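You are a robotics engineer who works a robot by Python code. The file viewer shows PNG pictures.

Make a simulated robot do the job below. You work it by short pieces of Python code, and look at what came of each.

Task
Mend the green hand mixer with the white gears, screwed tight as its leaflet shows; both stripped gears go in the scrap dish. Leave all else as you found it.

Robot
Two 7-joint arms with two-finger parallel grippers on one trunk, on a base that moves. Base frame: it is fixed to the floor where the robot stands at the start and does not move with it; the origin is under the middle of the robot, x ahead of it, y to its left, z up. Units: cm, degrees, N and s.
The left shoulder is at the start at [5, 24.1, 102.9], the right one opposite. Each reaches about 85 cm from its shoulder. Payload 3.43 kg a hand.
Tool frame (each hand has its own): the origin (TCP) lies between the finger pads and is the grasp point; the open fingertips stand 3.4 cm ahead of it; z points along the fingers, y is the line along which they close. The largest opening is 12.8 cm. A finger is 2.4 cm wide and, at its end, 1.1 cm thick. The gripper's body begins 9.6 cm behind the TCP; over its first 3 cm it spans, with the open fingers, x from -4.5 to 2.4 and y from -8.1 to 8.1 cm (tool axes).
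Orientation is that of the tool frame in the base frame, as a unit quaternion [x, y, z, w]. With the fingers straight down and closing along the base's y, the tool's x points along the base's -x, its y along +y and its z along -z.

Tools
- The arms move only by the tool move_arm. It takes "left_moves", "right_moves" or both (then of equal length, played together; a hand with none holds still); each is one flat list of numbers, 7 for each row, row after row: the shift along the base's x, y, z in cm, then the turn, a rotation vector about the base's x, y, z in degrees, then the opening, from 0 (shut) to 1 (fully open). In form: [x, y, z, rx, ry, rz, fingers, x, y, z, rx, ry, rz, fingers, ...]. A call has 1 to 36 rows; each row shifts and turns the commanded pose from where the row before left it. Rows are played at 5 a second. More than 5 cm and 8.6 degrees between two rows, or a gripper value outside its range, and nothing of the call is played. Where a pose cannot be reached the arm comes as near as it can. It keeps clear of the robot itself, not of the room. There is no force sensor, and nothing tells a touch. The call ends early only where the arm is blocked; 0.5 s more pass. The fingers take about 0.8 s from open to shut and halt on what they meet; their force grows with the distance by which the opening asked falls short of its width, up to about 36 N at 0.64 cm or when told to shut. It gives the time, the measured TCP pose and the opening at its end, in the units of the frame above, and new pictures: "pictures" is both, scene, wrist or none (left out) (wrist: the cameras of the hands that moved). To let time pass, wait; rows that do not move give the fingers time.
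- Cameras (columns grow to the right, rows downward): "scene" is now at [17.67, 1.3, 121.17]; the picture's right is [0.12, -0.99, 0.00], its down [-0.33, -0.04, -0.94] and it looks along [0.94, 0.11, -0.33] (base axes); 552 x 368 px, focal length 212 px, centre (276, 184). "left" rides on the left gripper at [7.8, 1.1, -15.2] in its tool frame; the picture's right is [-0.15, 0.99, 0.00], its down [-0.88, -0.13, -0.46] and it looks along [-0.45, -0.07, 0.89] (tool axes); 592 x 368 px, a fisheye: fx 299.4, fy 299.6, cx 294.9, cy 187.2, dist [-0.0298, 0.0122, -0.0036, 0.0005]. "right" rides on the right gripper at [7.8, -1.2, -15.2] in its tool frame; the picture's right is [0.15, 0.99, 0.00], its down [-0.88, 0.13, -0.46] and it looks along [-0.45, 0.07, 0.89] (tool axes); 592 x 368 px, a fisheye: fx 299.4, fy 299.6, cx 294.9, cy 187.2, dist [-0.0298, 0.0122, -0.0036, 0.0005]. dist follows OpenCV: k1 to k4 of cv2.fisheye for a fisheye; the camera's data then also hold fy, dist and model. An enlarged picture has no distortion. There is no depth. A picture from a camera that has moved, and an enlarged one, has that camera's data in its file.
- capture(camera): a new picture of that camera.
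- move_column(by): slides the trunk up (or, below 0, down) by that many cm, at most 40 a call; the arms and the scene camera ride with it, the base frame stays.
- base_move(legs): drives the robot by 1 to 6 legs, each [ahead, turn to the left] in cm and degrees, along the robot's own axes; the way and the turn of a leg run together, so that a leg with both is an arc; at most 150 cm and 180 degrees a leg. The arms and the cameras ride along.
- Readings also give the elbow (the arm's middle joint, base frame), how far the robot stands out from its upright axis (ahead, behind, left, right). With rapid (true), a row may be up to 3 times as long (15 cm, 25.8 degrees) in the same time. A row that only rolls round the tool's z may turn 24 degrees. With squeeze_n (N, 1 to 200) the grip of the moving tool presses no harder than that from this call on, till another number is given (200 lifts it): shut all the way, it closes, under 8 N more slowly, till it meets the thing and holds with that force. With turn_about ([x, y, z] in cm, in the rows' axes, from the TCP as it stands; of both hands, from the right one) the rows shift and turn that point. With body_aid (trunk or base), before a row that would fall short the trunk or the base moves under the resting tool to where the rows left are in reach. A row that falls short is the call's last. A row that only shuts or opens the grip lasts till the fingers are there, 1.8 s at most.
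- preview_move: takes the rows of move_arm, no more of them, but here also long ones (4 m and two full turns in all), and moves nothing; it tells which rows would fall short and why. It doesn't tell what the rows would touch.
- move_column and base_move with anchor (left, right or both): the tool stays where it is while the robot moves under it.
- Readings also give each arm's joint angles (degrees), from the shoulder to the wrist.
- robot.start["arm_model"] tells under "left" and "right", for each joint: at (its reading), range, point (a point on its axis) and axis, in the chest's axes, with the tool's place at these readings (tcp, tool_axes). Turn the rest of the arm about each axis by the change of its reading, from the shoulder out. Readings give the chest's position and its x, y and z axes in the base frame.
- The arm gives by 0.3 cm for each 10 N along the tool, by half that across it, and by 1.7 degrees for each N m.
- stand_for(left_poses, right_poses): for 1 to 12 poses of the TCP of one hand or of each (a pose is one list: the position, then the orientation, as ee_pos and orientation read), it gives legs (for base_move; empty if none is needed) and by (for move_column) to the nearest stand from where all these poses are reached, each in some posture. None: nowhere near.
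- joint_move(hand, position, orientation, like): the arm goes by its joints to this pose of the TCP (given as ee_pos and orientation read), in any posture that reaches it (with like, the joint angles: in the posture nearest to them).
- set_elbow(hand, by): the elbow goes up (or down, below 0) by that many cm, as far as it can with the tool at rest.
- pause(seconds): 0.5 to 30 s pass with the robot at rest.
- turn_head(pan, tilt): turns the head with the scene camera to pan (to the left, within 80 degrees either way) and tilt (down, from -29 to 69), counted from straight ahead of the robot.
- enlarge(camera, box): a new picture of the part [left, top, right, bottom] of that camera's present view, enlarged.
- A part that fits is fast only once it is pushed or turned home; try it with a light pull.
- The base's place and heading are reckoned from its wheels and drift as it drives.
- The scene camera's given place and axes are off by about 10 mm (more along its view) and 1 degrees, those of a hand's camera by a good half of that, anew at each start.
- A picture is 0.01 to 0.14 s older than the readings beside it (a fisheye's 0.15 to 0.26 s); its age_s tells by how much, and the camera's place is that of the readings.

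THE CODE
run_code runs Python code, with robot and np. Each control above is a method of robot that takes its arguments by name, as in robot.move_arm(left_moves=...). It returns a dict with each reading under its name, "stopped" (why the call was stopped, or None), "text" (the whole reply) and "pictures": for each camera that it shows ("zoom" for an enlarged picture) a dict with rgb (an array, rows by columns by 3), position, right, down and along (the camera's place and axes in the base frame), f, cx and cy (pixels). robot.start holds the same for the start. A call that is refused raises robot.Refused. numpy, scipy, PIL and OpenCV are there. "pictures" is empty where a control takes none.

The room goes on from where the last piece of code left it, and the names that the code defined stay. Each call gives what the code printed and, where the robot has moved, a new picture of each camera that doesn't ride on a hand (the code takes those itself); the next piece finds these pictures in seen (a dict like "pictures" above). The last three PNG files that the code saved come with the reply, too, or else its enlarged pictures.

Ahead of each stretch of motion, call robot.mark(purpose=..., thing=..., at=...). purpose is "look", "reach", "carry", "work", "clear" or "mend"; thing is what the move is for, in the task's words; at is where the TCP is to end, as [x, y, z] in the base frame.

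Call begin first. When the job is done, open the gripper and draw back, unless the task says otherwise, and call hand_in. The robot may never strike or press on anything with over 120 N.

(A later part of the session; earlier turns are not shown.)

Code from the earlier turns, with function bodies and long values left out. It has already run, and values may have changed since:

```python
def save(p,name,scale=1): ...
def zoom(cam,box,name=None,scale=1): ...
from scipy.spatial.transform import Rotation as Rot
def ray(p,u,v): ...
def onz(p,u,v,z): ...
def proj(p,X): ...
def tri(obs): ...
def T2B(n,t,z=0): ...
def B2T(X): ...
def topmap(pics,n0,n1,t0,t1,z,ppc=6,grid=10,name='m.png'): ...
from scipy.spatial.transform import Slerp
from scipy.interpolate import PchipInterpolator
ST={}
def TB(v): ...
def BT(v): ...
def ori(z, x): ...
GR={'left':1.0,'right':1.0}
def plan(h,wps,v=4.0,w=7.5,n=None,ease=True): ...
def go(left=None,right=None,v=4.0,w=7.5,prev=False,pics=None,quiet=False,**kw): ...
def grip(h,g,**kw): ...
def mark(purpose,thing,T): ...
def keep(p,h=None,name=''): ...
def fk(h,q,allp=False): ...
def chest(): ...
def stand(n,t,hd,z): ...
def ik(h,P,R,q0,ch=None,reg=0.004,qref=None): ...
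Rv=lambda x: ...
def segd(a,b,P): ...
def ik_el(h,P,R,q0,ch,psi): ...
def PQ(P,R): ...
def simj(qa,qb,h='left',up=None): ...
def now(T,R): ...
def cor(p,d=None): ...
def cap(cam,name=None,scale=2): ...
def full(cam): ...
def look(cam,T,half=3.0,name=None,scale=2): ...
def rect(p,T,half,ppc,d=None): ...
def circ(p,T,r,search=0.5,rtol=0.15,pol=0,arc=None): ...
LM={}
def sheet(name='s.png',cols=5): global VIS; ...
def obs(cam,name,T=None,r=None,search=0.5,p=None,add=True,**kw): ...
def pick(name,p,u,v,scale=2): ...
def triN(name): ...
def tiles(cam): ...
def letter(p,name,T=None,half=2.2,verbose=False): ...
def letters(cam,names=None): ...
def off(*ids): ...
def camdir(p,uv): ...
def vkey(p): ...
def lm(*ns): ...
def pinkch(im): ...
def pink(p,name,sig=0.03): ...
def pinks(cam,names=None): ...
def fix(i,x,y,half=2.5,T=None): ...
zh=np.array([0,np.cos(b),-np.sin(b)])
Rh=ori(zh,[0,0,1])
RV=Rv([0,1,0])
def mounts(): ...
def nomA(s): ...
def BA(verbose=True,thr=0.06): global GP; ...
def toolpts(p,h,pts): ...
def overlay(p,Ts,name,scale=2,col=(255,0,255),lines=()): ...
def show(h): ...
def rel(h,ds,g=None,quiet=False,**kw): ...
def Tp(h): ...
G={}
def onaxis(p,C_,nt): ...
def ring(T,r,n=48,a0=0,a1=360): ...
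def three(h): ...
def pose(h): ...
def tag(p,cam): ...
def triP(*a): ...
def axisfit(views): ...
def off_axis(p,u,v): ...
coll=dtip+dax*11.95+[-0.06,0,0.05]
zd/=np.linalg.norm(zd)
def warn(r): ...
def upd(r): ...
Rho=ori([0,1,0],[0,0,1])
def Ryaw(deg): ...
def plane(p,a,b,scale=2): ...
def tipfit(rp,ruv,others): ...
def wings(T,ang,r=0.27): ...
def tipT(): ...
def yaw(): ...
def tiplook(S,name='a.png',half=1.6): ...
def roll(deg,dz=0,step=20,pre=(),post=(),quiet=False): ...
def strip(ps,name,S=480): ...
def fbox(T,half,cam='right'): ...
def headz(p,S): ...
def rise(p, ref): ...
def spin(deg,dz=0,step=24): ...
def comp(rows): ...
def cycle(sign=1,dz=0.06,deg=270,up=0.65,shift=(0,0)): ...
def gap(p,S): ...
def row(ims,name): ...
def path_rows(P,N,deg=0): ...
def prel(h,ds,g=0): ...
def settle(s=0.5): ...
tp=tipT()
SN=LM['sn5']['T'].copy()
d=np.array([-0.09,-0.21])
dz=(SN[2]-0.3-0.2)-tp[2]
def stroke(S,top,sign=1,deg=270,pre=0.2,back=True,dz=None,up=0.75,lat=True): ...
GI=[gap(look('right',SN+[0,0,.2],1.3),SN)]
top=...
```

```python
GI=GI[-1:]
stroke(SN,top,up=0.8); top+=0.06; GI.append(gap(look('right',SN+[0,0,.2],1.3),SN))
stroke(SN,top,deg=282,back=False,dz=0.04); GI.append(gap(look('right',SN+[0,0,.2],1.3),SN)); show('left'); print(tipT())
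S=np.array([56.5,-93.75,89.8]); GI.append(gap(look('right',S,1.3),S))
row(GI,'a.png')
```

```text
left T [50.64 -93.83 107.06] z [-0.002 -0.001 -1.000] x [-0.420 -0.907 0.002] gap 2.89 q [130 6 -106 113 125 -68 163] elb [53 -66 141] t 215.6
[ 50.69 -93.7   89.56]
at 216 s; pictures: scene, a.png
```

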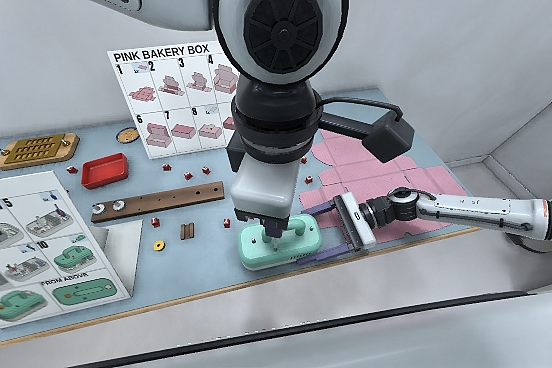

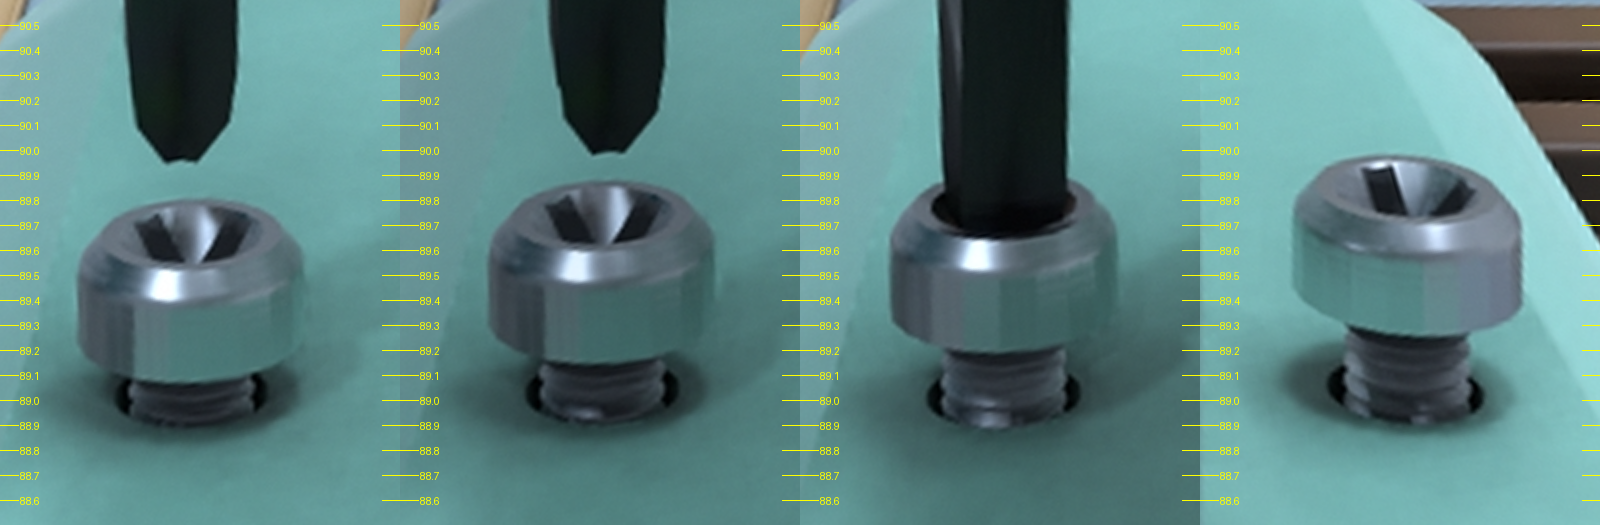

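```python
top=89.83
rel('left',comp([(0,0,.45),(0,0,.35)]+spin(-270)),rapid=True,quiet=True); GI=[gap(look('right',SN+[0,0,.2],1.3),SN)]
stroke(SN,top,deg=260,back=False,dz=0.03,pre=0.15); GI.append(gap(look('right',SN+[0,0,.2],1.3),SN))
mark('clear','the near screw',Tp('left')+[0,0,1.5]); rel('left',[(0,0,.3),(0,0,.5),(0,0,.7)])
GI.append(gap(look('right',SN+[0,0,.2],1.3),SN)); GI.append(gap(look('right',S,1.3),S)); row(GI,'a.png')
```

```text
left T [50.54 -93.90 108.41] z [-0.002 -0.006 -1.000] x [-0.569 -0.822 0.006] gap 2.89 q [126 8 -100 112 122 -73 156] elb [54 -65 140] t 223.4
at 223 s; pictures: scene, a.png
```

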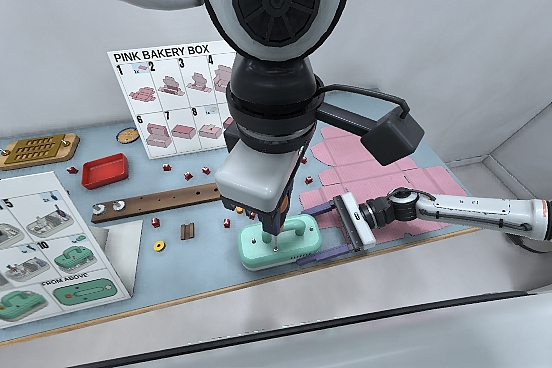

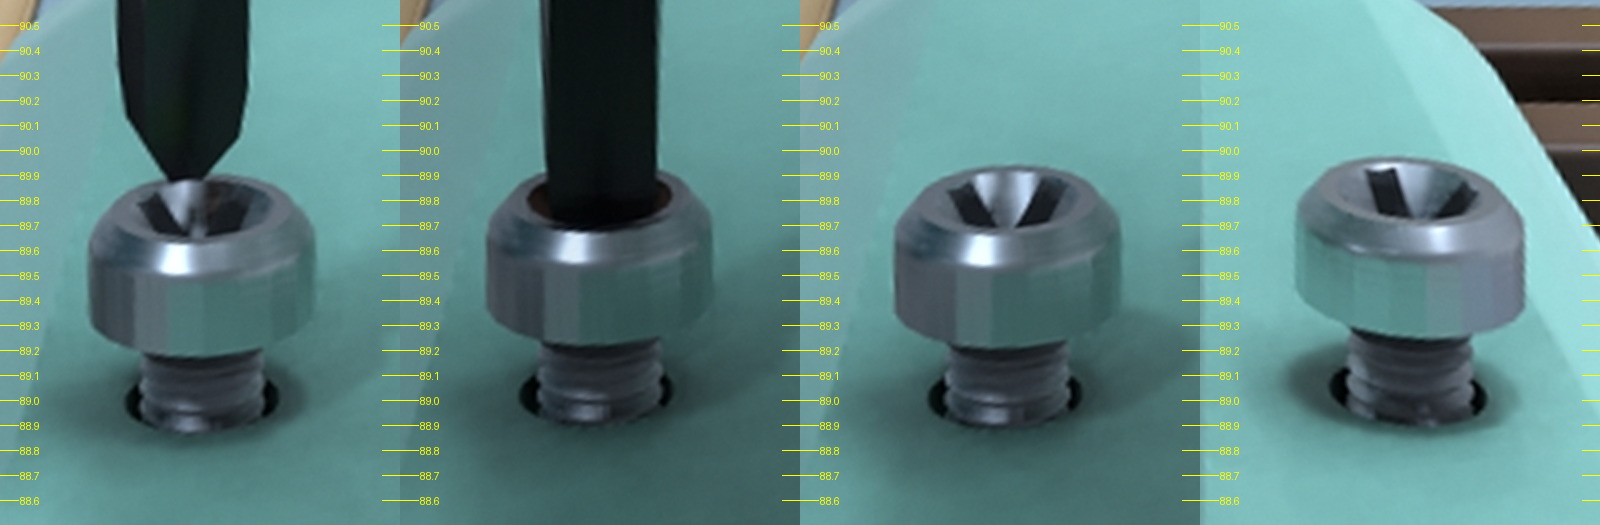

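```python
def plan(h,wps,v=4.0,w=7.5,n=None,ease=True):
    p0,R0=pose(h); P=[p0];Rs=[R0];Gp=[GR[h]]
    for wp in wps:
        P.append(P[-1] if wp[0] is None else np.array(wp[0],float));Rs.append(Rs[-1] if wp[1] is None else wp[1]);Gp.append(Gp[-1] if wp[2] is None else wp[2])
    d=[max(np.linalg.norm(P[i+1]-P[i])/(wps[i][3] if len(wps[i])>3 else v),np.degrees((Rs[i+1]*Rs[i].inv()).magnitude())/w,abs(Gp[i+1]-Gp[i])/0.3,0.3,wps[i][4] if len(wps[i])>4 else 0) for i in range(len(wps))]
    s=np.r_[0,np.cumsum(d)]
    fp=PchipInterpolator(s,np.array(P)) if len(P)>2 else (lambda x:np.array([np.interp(x,s,np.array(P)[:,k]) for k in range(3)]).T)
    fr=Slerp(s,Rot.concatenate(Rs)); lim=8.5 if w<8.6 else 25
    N=n or int(np.ceil(s[-1]))+(1 if ease and s[-1]>1.5 else 0)
    while True:
        wt=np.ones(N)
        if ease and N>=3: wt[0]=0.55;wt[-1]=0.5
        u=np.r_[0,np.cumsum(wt)]/wt.sum()*s[-1];u[-1]=s[-1]
        pp=fp(u);rr=fr(np.clip(u,0,s[-1]));gg=np.interp(u,s,Gp)
        # openings change in steps of at least 0.35 cm, and are final from the last change on
        last=GR[h]; g2=[]
        for i in range(1,N+1):
            g=gg[i]
            nxt=Gp[min(np.searchsorted(s,u[i]-1e-9),len(Gp)-1)]
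            if abs(nxt-g)<0.03: g=nxt
            if abs(g-last)<0.028 and g!=nxt: g=last
            g2.append(g); last=g
        g2[-1]=Gp[-1]
        rows=np.array([np.r_[pp[i+1]-pp[i],np.degrees((rr[i+1]*rr[i].inv()).as_rotvec()),g2[i]] for i in range(N)])
        if np.linalg.norm(rows[:,:3],axis=1).max()<4.95 and np.linalg.norm(rows[:,3:6],axis=1).max()<lim: return rows
        N+=1
def run(left=None,right=None,m=None,**kw):
    kp={k:v for k,v in kw.items() if k in('v','w')}
    r=go(left=left,right=right,prev=True,**kp)
    if 'every row is in reach' not in r['text']: raise RuntimeError('not in reach')
    if m: mark(*m)
    if kw.get('w',0)>8.6: kw['rapid']=True
    return go(left=left,right=right,**kw)
UP=np.array([0,0,5.5]); HL_=BT(G['ho_left'][0])+UP; HR_=BT(G['ho_right'][0])+UP+[-0.04,0.08,0.15]
Lp=Tp('left'); H=Tp('right')
mark('clear','the lower housing',H-zh*5); grip('right',0.86)
wl=[(TB(Lp+[0,0,5.5]),Ryaw(80),0),(TB([54,-94,115.3]),Ryaw(20),0),(TB(HL_),Ryaw(-68),0),(None,None,0,1,3)]
wr=[(TB(H-zh*5+[0,0,1]),Rh,0.86,3),(TB([58,-108,100]),Rho,0.5),(TB(HR_+[0,-6,0]),Rho,0.36),(TB(HR_+[0,-3,0]),Rho,0.36,2)]
run(left=wl,right=wr,w=18,m=('carry','the screwdriver, to the right hand',HL_))
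print(tipT()); look('right',HL_-[0,0,5.5],6,'a.png',1); look('scene',HL_-[0,0,5.5],6,'b.png',1)
```

```text
right gap 10.97 None
16 rows every row is in reach
left T [62.27 -95.31 115.08] z [0.005 0.001 -1.000] x [0.926 0.377 0.005] gap 2.89 q [108 6 -81 84 107 -102 -72] elb [58 -66 132] t 227.8
right T [61.95 -101.04 109.60] z [0.003 1.000 -0.003] x [-0.003 0.003 1.000] gap 4.6 q [59 64 -74 106 -11 52 -99] elb [37 -141 114] t 227.8
[ 62.2  -95.32  97.58]
at 228 s; pictures: scene, a.png, b.png
```

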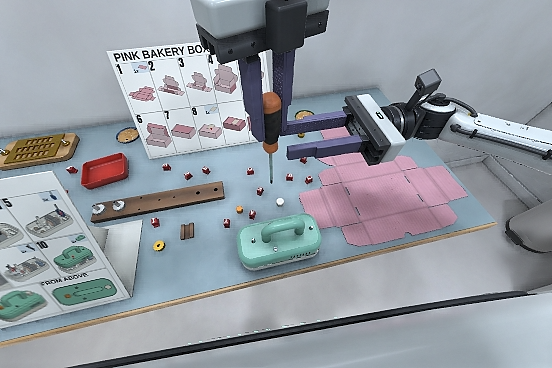

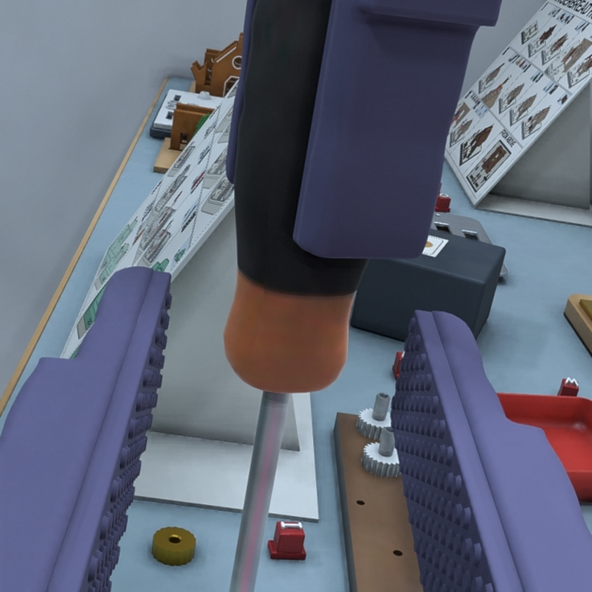

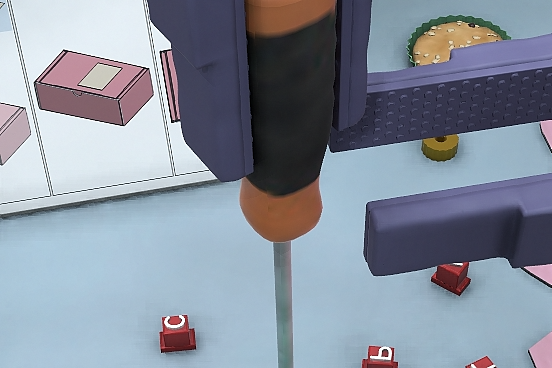

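```python
tp=tipT(); mark('reach','the screwdriver (collar)',[tp[0],tp[1]-2.75,tp[2]+12.05])
go(right=[(TB([tp[0]-0.03,tp[1]-2.78,tp[2]+12.05]),Rho,0.36)],v=1.5)
grip('right',0); show('right'); show('left')
mark('clear','the screwdriver (left hand lets go)',[59,-86,121]); grip('left',0.4)
Lp=Tp('left'); P=Tp('right'); Pd=BT(G['drv_pick'][0]); Rdp=G['drv_pick'][1]
wl=[(TB(Lp+[0,0,7.8]),None,0.4,3),(TB([59,-86,121]),Ryaw(-30),0.4),(TB([58,-84,117]),RV,0.33),(None,None,None,1,5)]
wr=[(TB(P+[0,0,-1.5]),Rho,0,0.8),(TB([78,-95,97]),Rot.concatenate([Rdp,Rho]).mean([0.85,0.15]),0),(TB(Pd+[-0.4,0,2.5]),Rdp,0),(TB(Pd+[0,0,0.1]),Rdp,0,1.2)]
run(left=wl,right=wr,w=8.2,m=('carry','the screwdriver, back to its place',Pd))
look('scene',coll,11,'b.png',2); look('right',coll,10,'a.png',1)
```

```text
right T [62.30 -98.05 109.64] z [0.003 1.000 0.001] x [0.006 -0.001 1.000] gap 4.6 q [59 59 -74 106 -12 48 -98] elb [39 -140 114] t 228.8
right gap 2.74 None
right T [62.16 -98.03 109.65] z [0.000 1.000 0.000] x [0.005 -0.000 1.000] gap 2.74 q [59 60 -74 107 -12 48 -99] elb [39 -140 114] t 229.6
left T [62.34 -95.25 115.07] z [0.002 0.000 -1.000] x [0.926 0.378 0.002] gap 2.89 q [108 6 -81 85 107 -102 -72] elb [58 -66 132] t 229.6
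left gap 5.1 None
18 rows every row is in reach
left T [58.05 -83.99 116.85] z [0.004 -0.005 -1.000] x [0.006 1.000 -0.005] gap 4.2 q [124 28 -94 108 122 -92 -6] elb [53 -54 138] t 234.6
right T [84.17 -92.17 85.95] z [0.187 0.063 -0.980] x [0.014 0.998 0.066] gap 2.73 q [84 -8 -117 36 -75 60 -49] elb [56 -109 119] t 234.6
at 235 s; pictures: scene, b.png, a.png
```

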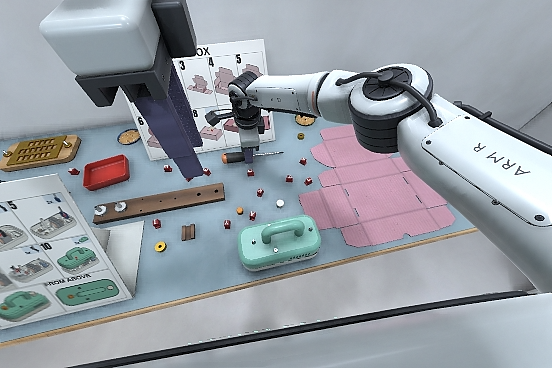

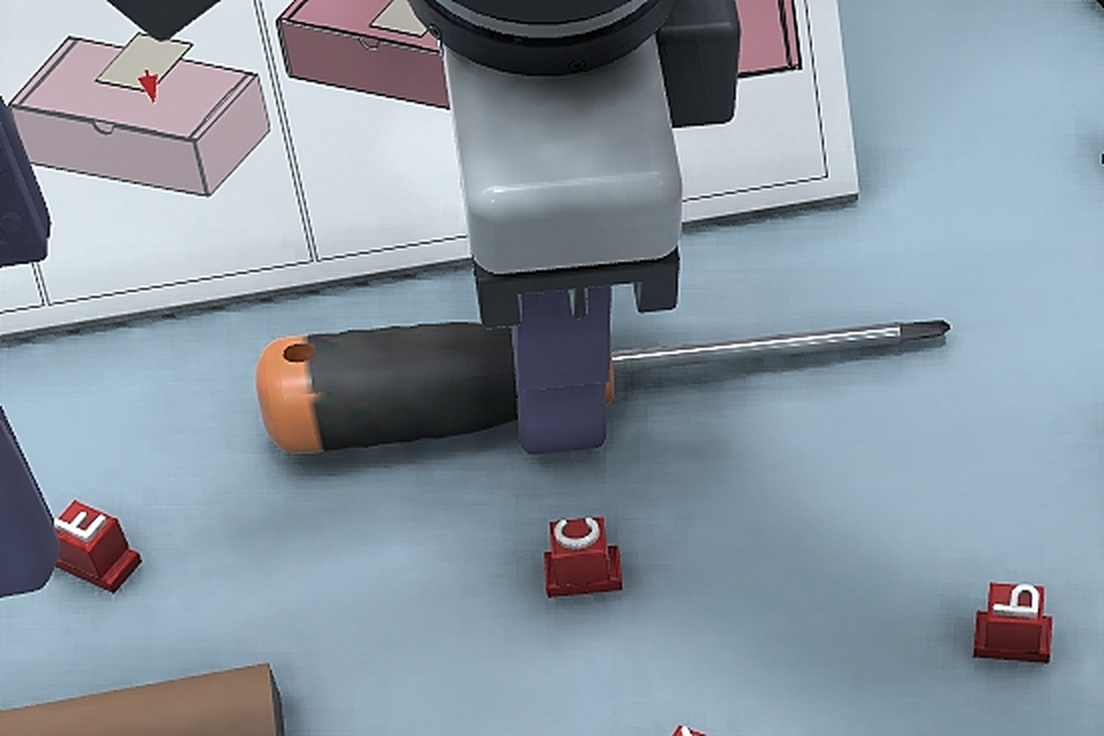

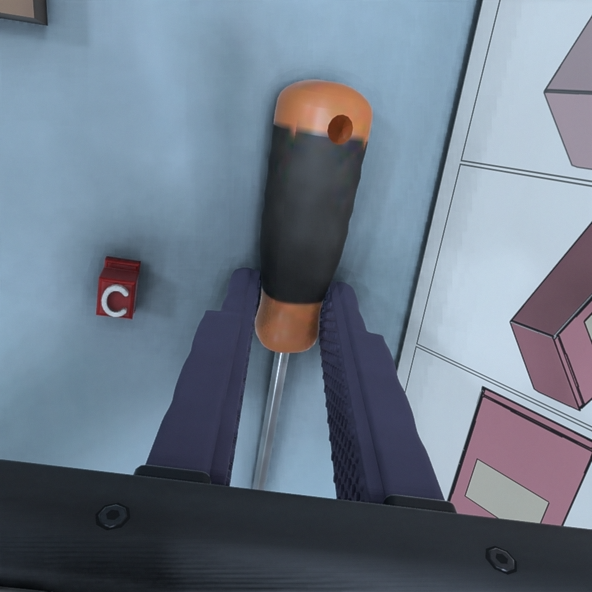

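```python
G['drv_lay']=pose('right'); P=Tp('right')
mark('clear','the screwdriver',P-zd*4); grip('right',0.27)
HOLD=np.array([53.6,-101.8,84.8]); CG=np.array([53.6,-96.1,96.4])
wr=[(TB(P-zd*4),Rdp,0.27,2.5),(TB([77,-99,97]),Rdp,0.5),(TB([60,-112,95]),Rot.concatenate([Rh,Rdp]).mean([0.75,0.25]),0.88),(TB(HOLD-zh*6+[0,0,0.4]),Rh,0.88),(TB(HOLD),Rh,0.88,2.2)]
wl=[(TB([57,-85,114]),RV,0.33,1,7),(TB(CG+[0,0,7]),RV,0.33,4,7),(TB(CG+[0,0,3.5]),RV,0.33,1,3)]
run(left=wl,right=wr,m=('reach','the green cover (handle)',CG))
for n,T in(('oh5',[53.65,-89.55,89]),('ws5',[53.62,-102.8,89])): LM[n]=dict(T=np.array(T),r=0.455)
obs('left','oh5',search=0.4,rtol=0.04,arc=(100,260)); obs('right','ws5',search=0.4,rtol=0.04,arc=(-100,100)); obs('scene','oh5',search=0.4,rtol=0.04,arc=(20,160)); obs('scene','ws5',search=0.4,rtol=0.04,arc=(20,160)); sheet('a.png')
look('left',[53.6,-95,92],7,'b.png',2)
```

```text
right gap 3.41 None
19 rows every row is in reach
left T [53.55 -96.04 99.91] z [-0.004 -0.003 -1.000] x [-0.003 1.000 -0.003] gap 4.2 q [112 3 -106 107 108 -70 12] elb [58 -68 133] t 239.6
right T [53.69 -101.66 84.57] z [-0.004 0.944 -0.330] x [-0.001 0.330 0.944] gap 11.26 q [55 59 -105 99 -13 40 -128] elb [38 -140 112] t 239.6
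163 left oh5 [ 53.62 -89.34  89.  ] r 0.442 s 6.17
164 right ws5 [  53.87 -102.42   89.  ] r 0.46 s 5.73
165 scene oh5 [ 53.69 -89.45  89.  ] r 0.468 s 5.97
166 scene ws5 [  53.87 -102.73   89.  ] r 0.463 s 4.34
at 240 s; pictures: scene, a.png, b.png
```

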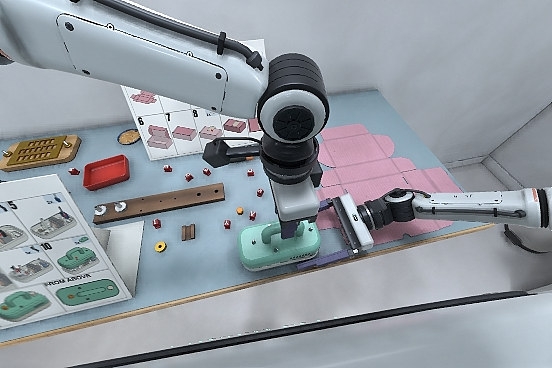

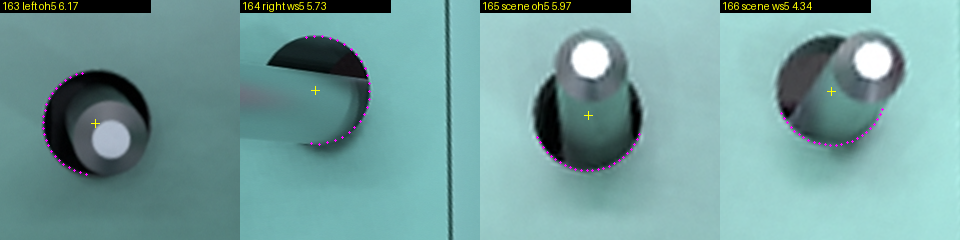

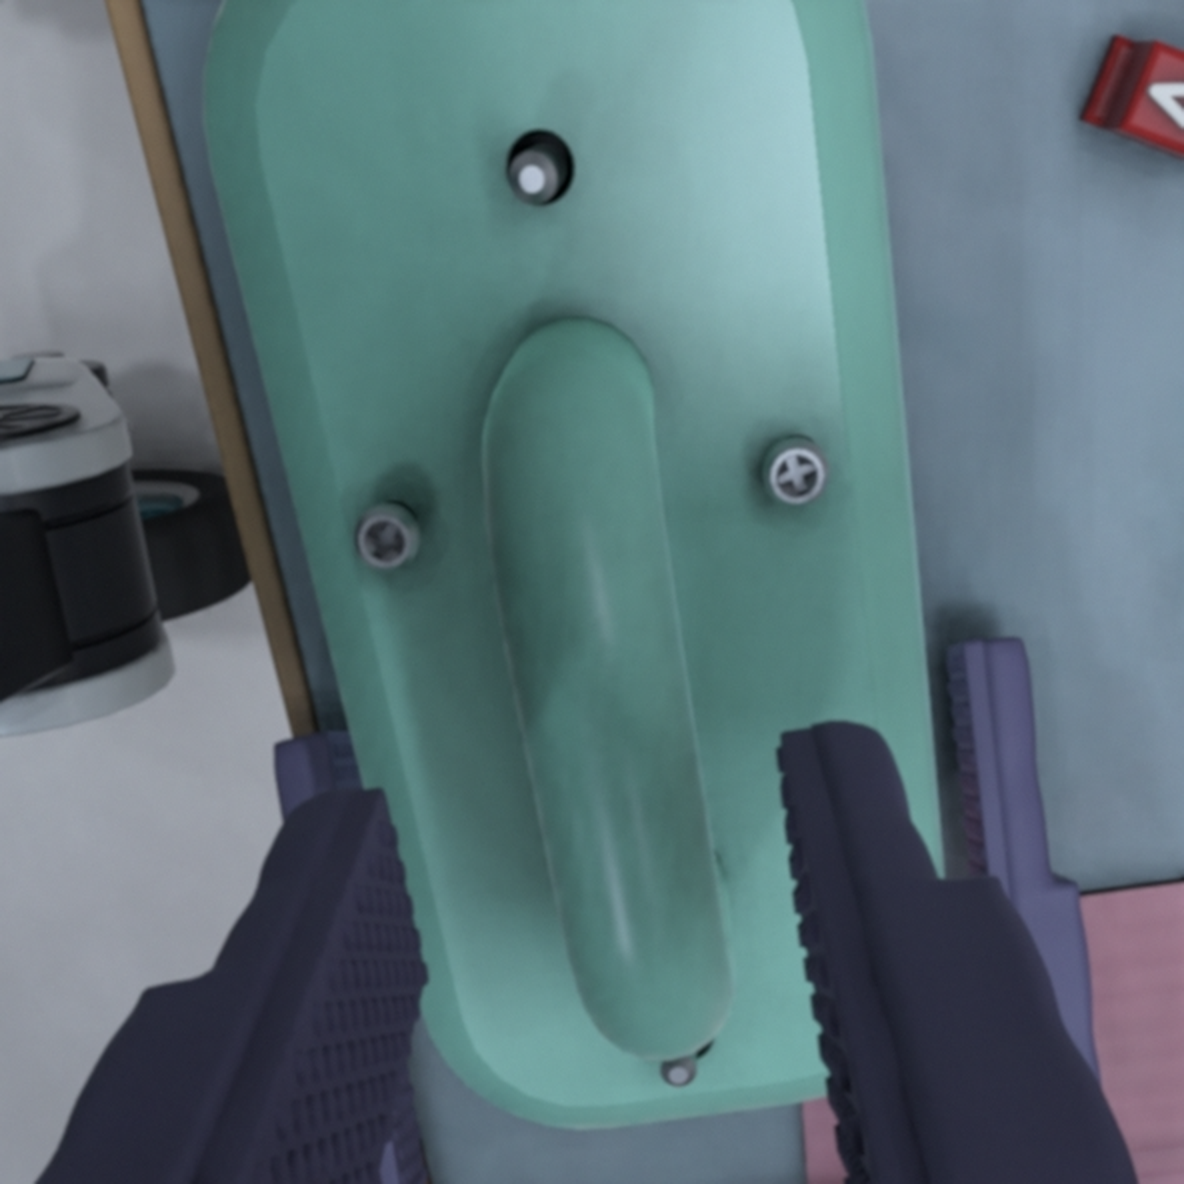

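```python
look('right',[53.6,-102,87],7,'a.png',2); look('scene',[53.6,-95,86],11,'b.png',2); print(triN('ws5'),triN('oh5'))
```

```text
(array([  53.82, -102.68,   89.19]), [0.02, 0.02]) (array([ 53.64, -89.39,  89.11]), [0.06, 0.06])
at 240 s; pictures: a.png, b.png
```

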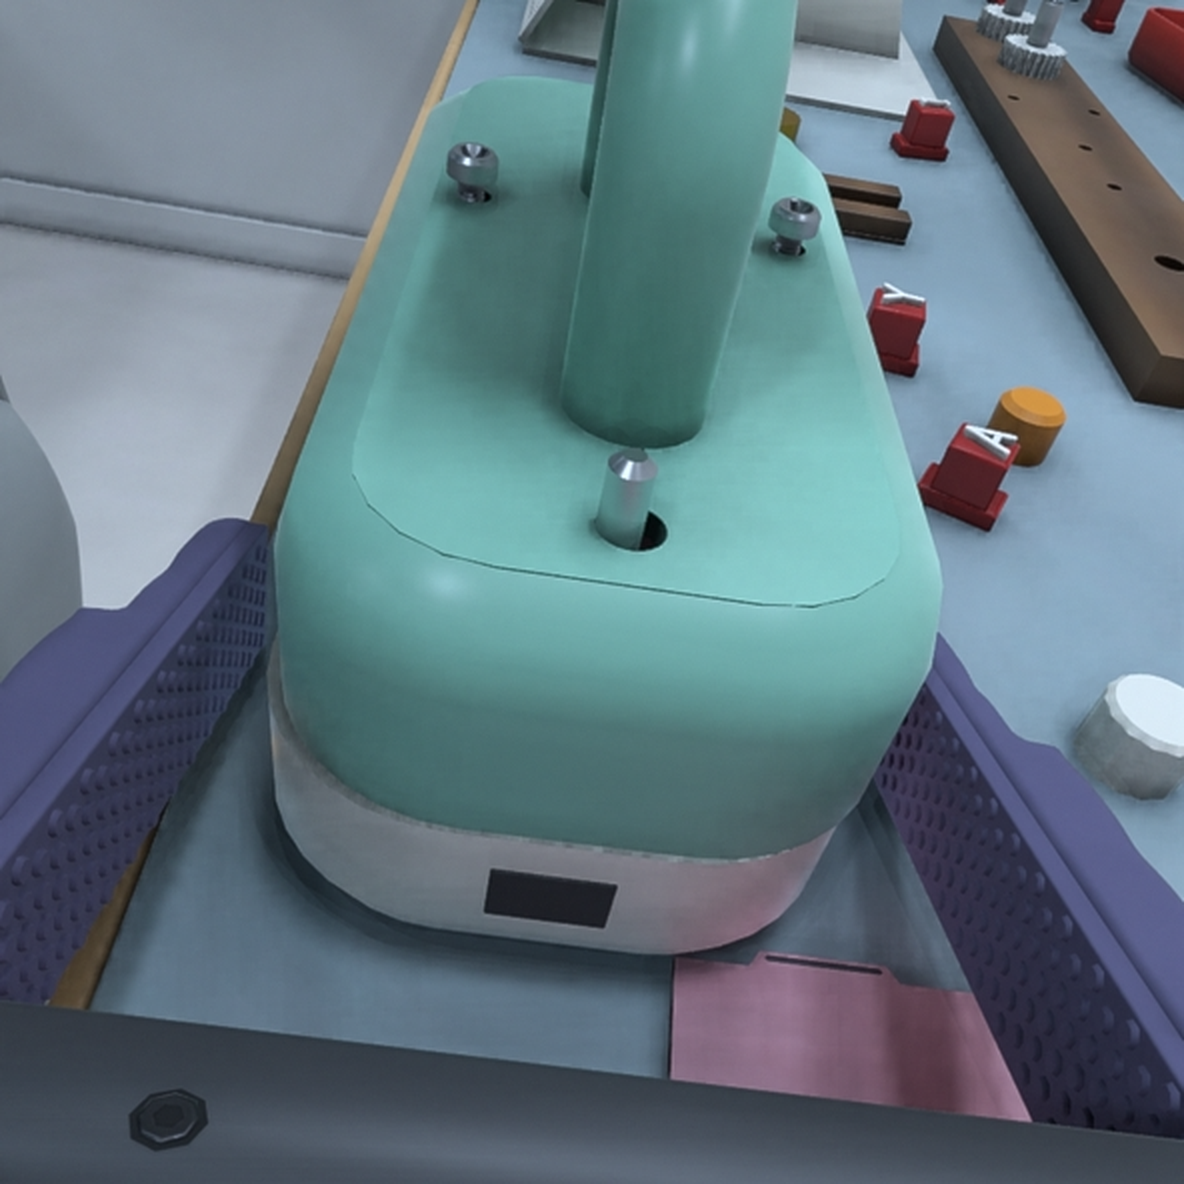

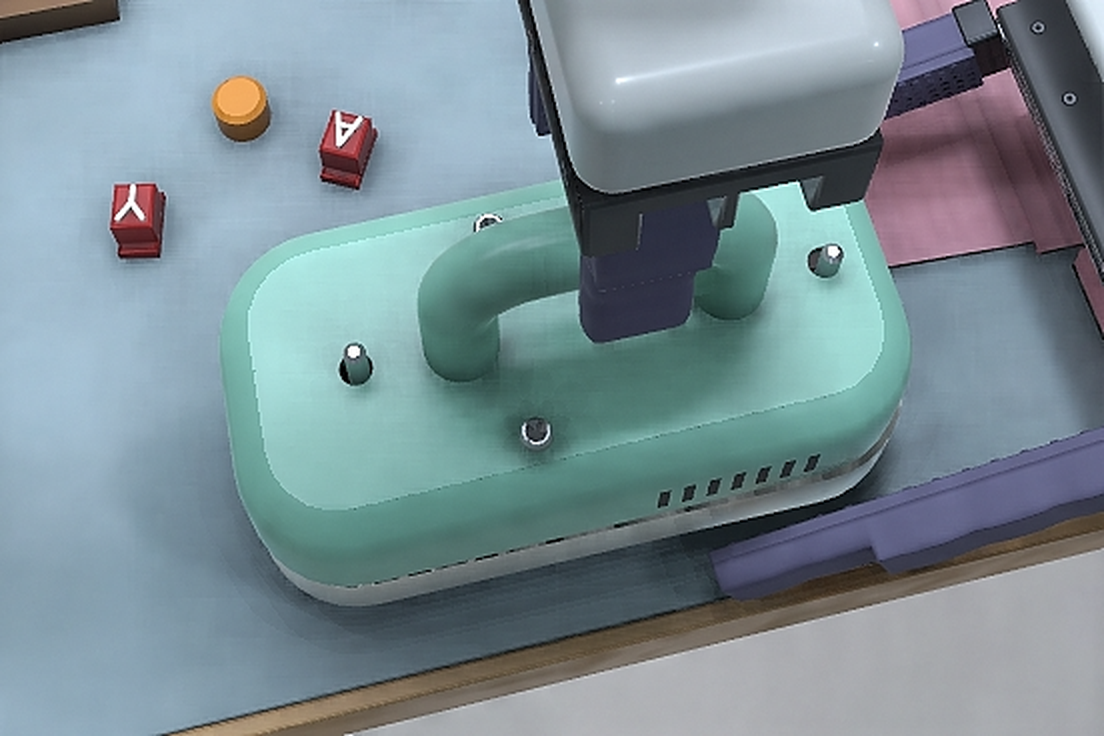

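```python
CG=np.array([53.72,-96.1,96.45]); Rcv=Ryaw(0.8)
go(left=[(TB(CG),Rcv,0.33)],v=1.8); grip('left',0); show('left'); G['cover']=pose('left')
CV0=look('left',[53.6,-95,92],7)
mark('carry','the green cover',[52.8,-74.2,93.5])
rel('left',[(0,0,.3),(0,0,.5),(0,0,.8),(0,0,1.2),(0,0,1.6),(0,0,1.6),(0,0,1.0)])
cap('right','a.png'); CV1=look('left',[53.6,-95,99],7,'b.png',1)
```

```text
left T [53.72 -96.12 96.56] z [0.005 0.004 -1.000] x [-0.013 1.000 0.004] gap 4.2 q [108 1 -110 107 103 -67 14] elb [58 -69 132] t 240.6
left gap 1.99 None
left T [53.73 -96.13 96.57] z [0.006 0.004 -1.000] x [-0.014 1.000 0.004] gap 1.99 q [108 1 -110 107 103 -67 15] elb [58 -69 132] t 241.5
left T [53.67 -96.17 103.61] z [0.005 0.004 -1.000] x [-0.013 1.000 0.004] gap 1.99 q [114 3 -102 106 111 -74 12] elb [57 -68 135] t 243.3
at 243 s; pictures: scene, a.png, b.png
```

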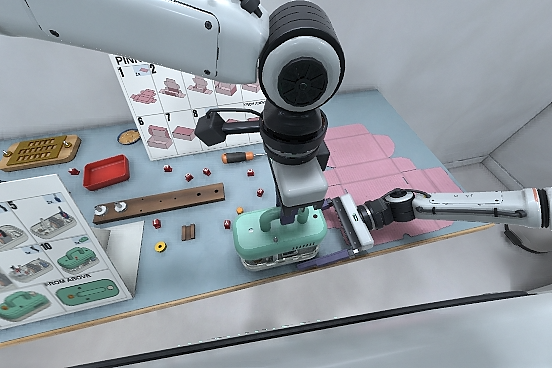

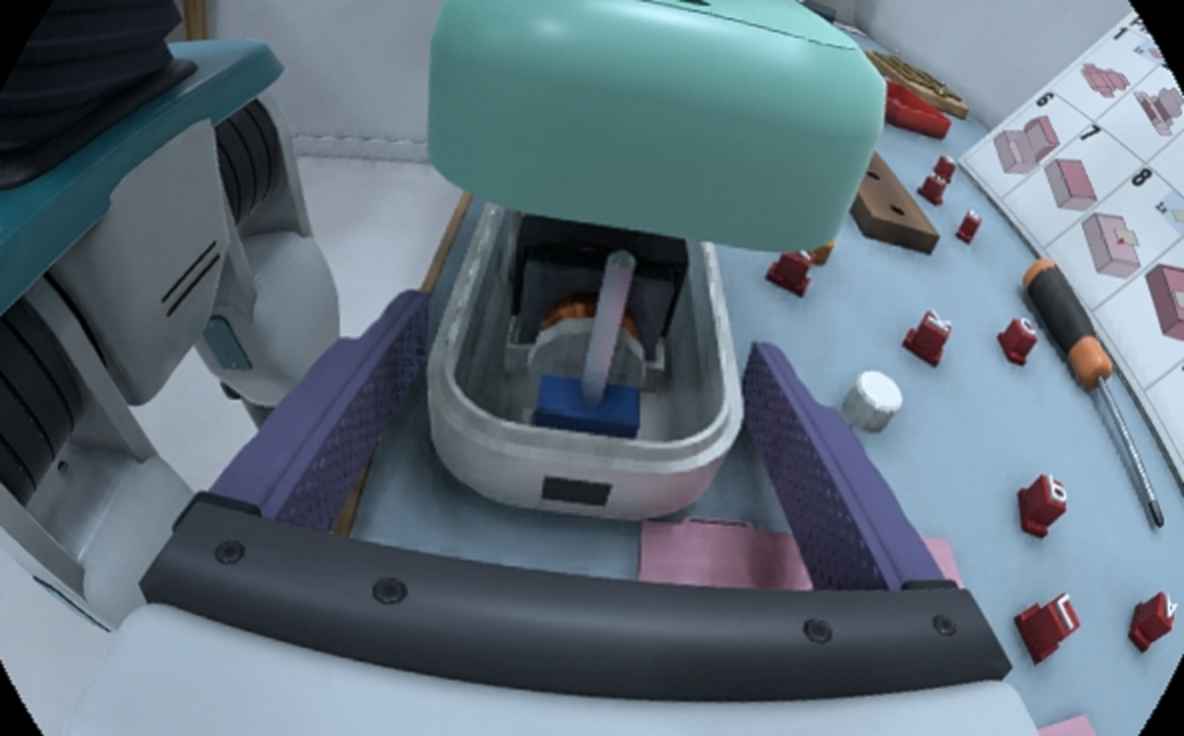

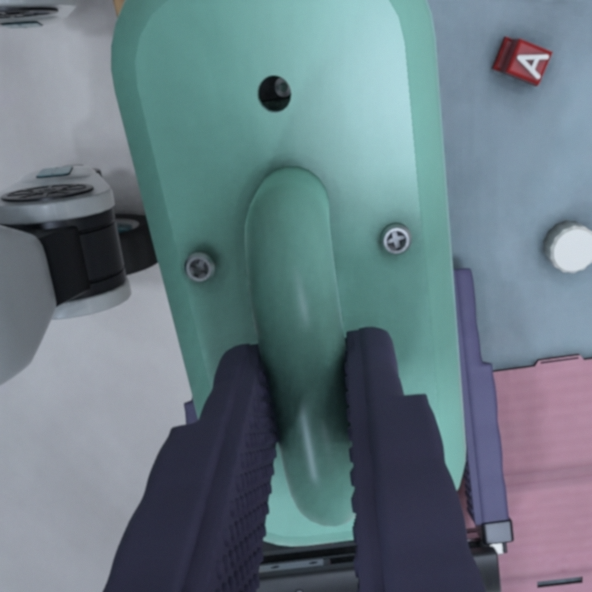

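```python
F=full('right')
def ont(p,u,v,t,scale=2):
    o,d=ray(cor(p),u/scale-.25,v/scale-.25); o=BT(o);d=BT(d); return o+d*(t-o[1])/d[1]
for t in(-104.6,-104.9,-105.2): print(t,ont(F,640,232,t),ont(F,590,463,t))
p=look('scene',[53.6,-95,88],11,'a.png',2)
for n,T in(('oh6',[53.64,-89.4,96.1]),): LM[n]=dict(T=np.array(T),r=0.455)
obs('left','oh6',search=0.4,rtol=0.04); obs('scene','oh6',search=0.5,rtol=0.04); print(triN('oh6')); sheet('b.png')
```

```text
-104.6 [  53.68 -104.6    92.08] [  53.83 -104.6    85.15]
-104.9 [  53.64 -104.9    92.26] [  53.78 -104.9    85.57]
-105.2 [  53.6  -105.2    92.44] [  53.74 -105.2    85.98]
167 left oh6 [ 53.58 -89.47  96.1 ] r 0.451 s 5.85
168 scene oh6 [ 53.64 -89.5   96.1 ] r 0.464 s 5.25
(array([ 53.59, -89.48,  96.2 ]), [0.02, 0.02])
at 243 s; pictures: a.png, b.png
```

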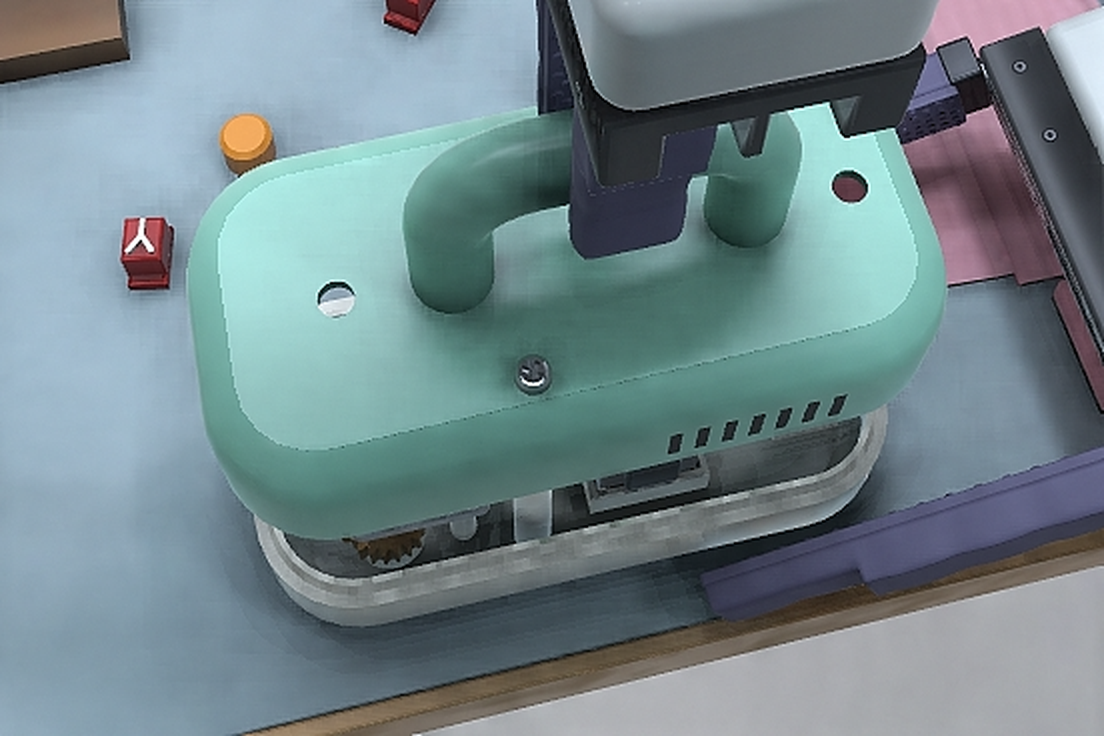

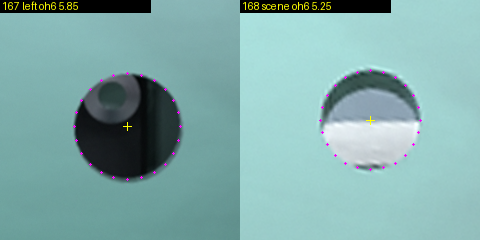

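```python
CP=np.array([52.75,-74.3,93.65])
wl=[(TB([53.3,-86,103.8]),Rcv,0),(TB(CP+[0,-0.5,7]),Rcv,0),(TB(CP+[0,0,1.2]),Rcv,0,2.5),(TB(CP),Rcv,0,0.6)]
run(left=wl,v=3.5); G['cover_park']=pose('left')
look('scene',[52.8,-73,85],13,'a.png',2)
mark('work','hold the lower housing',HOLD); grip('right',0); show('right')
look('scene',[53.6,-94,86],10,'b.png',2); cap('right','c.png')
```

```text
12 rows every row is in reach
left T [52.85 -74.30 93.60] z [-0.001 0.003 -1.000] x [-0.013 1.000 0.003] gap 1.99 q [108 44 -122 137 85 -68 5] elb [53 -47 128] t 245.9
right gap 9.18 None
right T [53.66 -101.68 84.58] z [-0.003 0.944 -0.331] x [-0.001 0.331 0.944] gap 9.18 q [56 59 -106 100 -12 40 -129] elb [38 -140 112] t 247.1
at 247 s; pictures: scene, a.png, b.png, c.png
```

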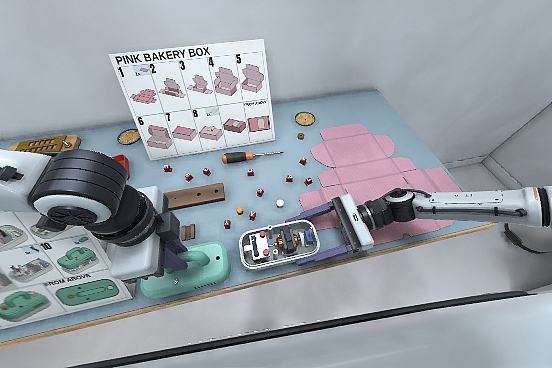

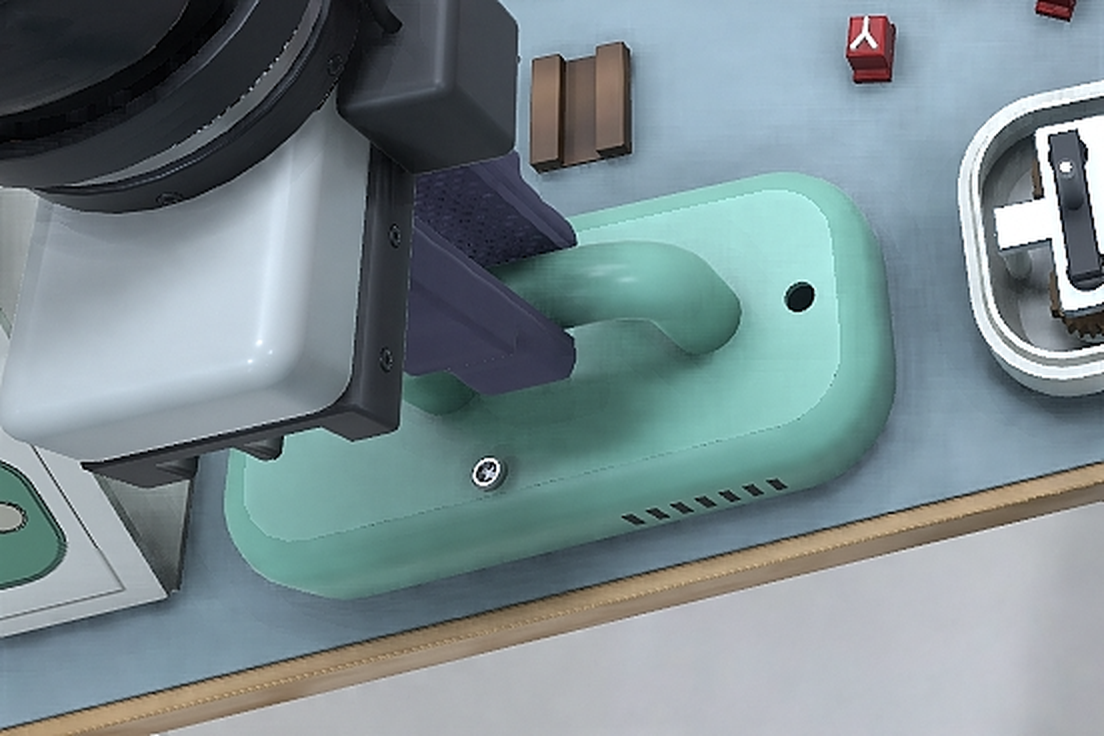

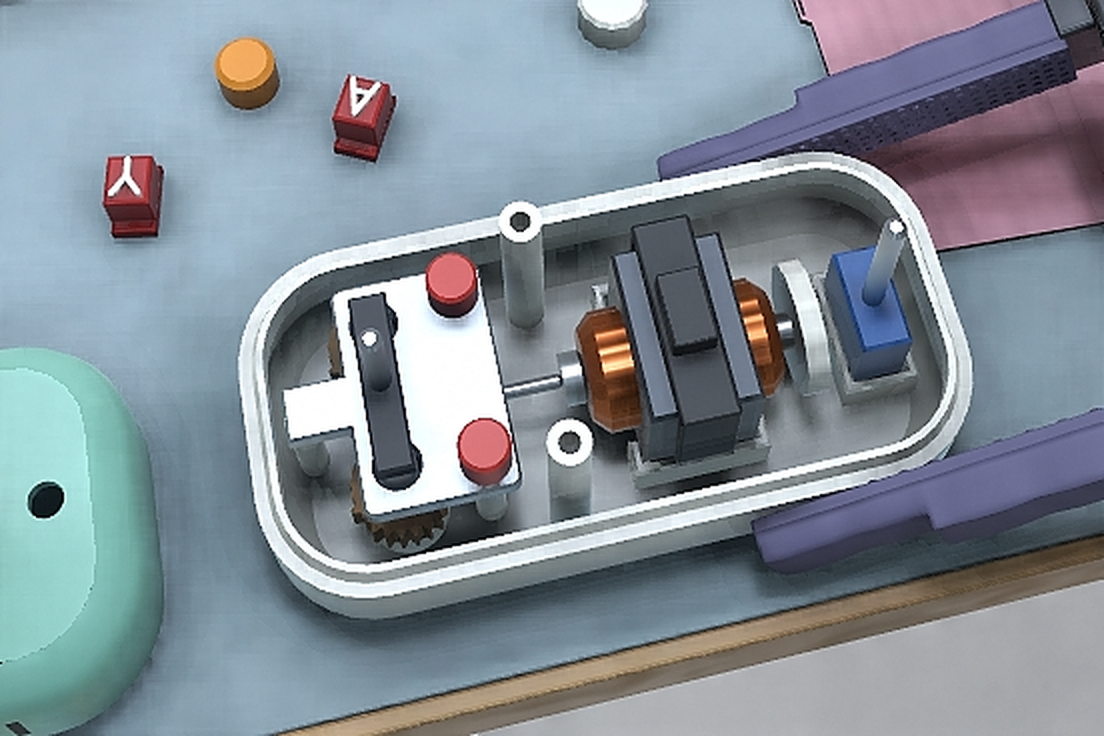

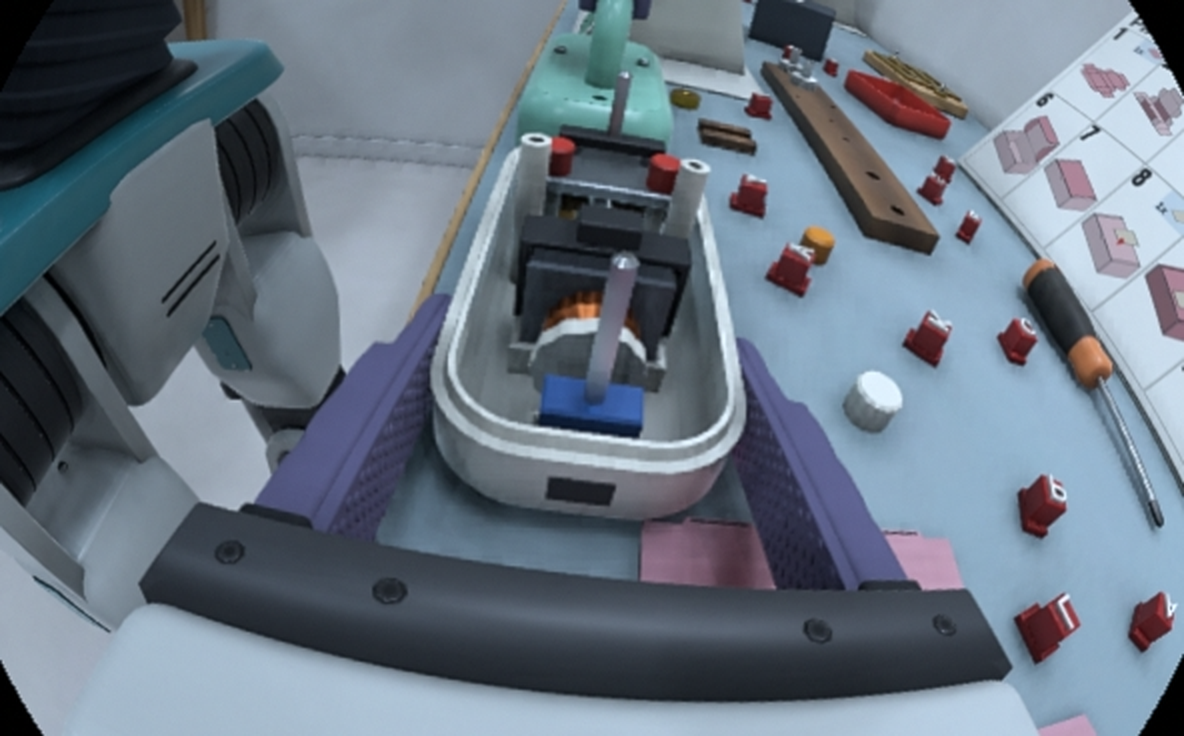

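```python
IS=look('scene',[53.6,-90.5,86.5],4.3,'a.png',2); IR=look('right',[53.6,-91,87.5],4.3,'b.png',2); IL=look('left',[53.6,-90,86.5],6,'c.png',2)
```

```text
at 247 s; pictures: a.png, b.png, c.png
```

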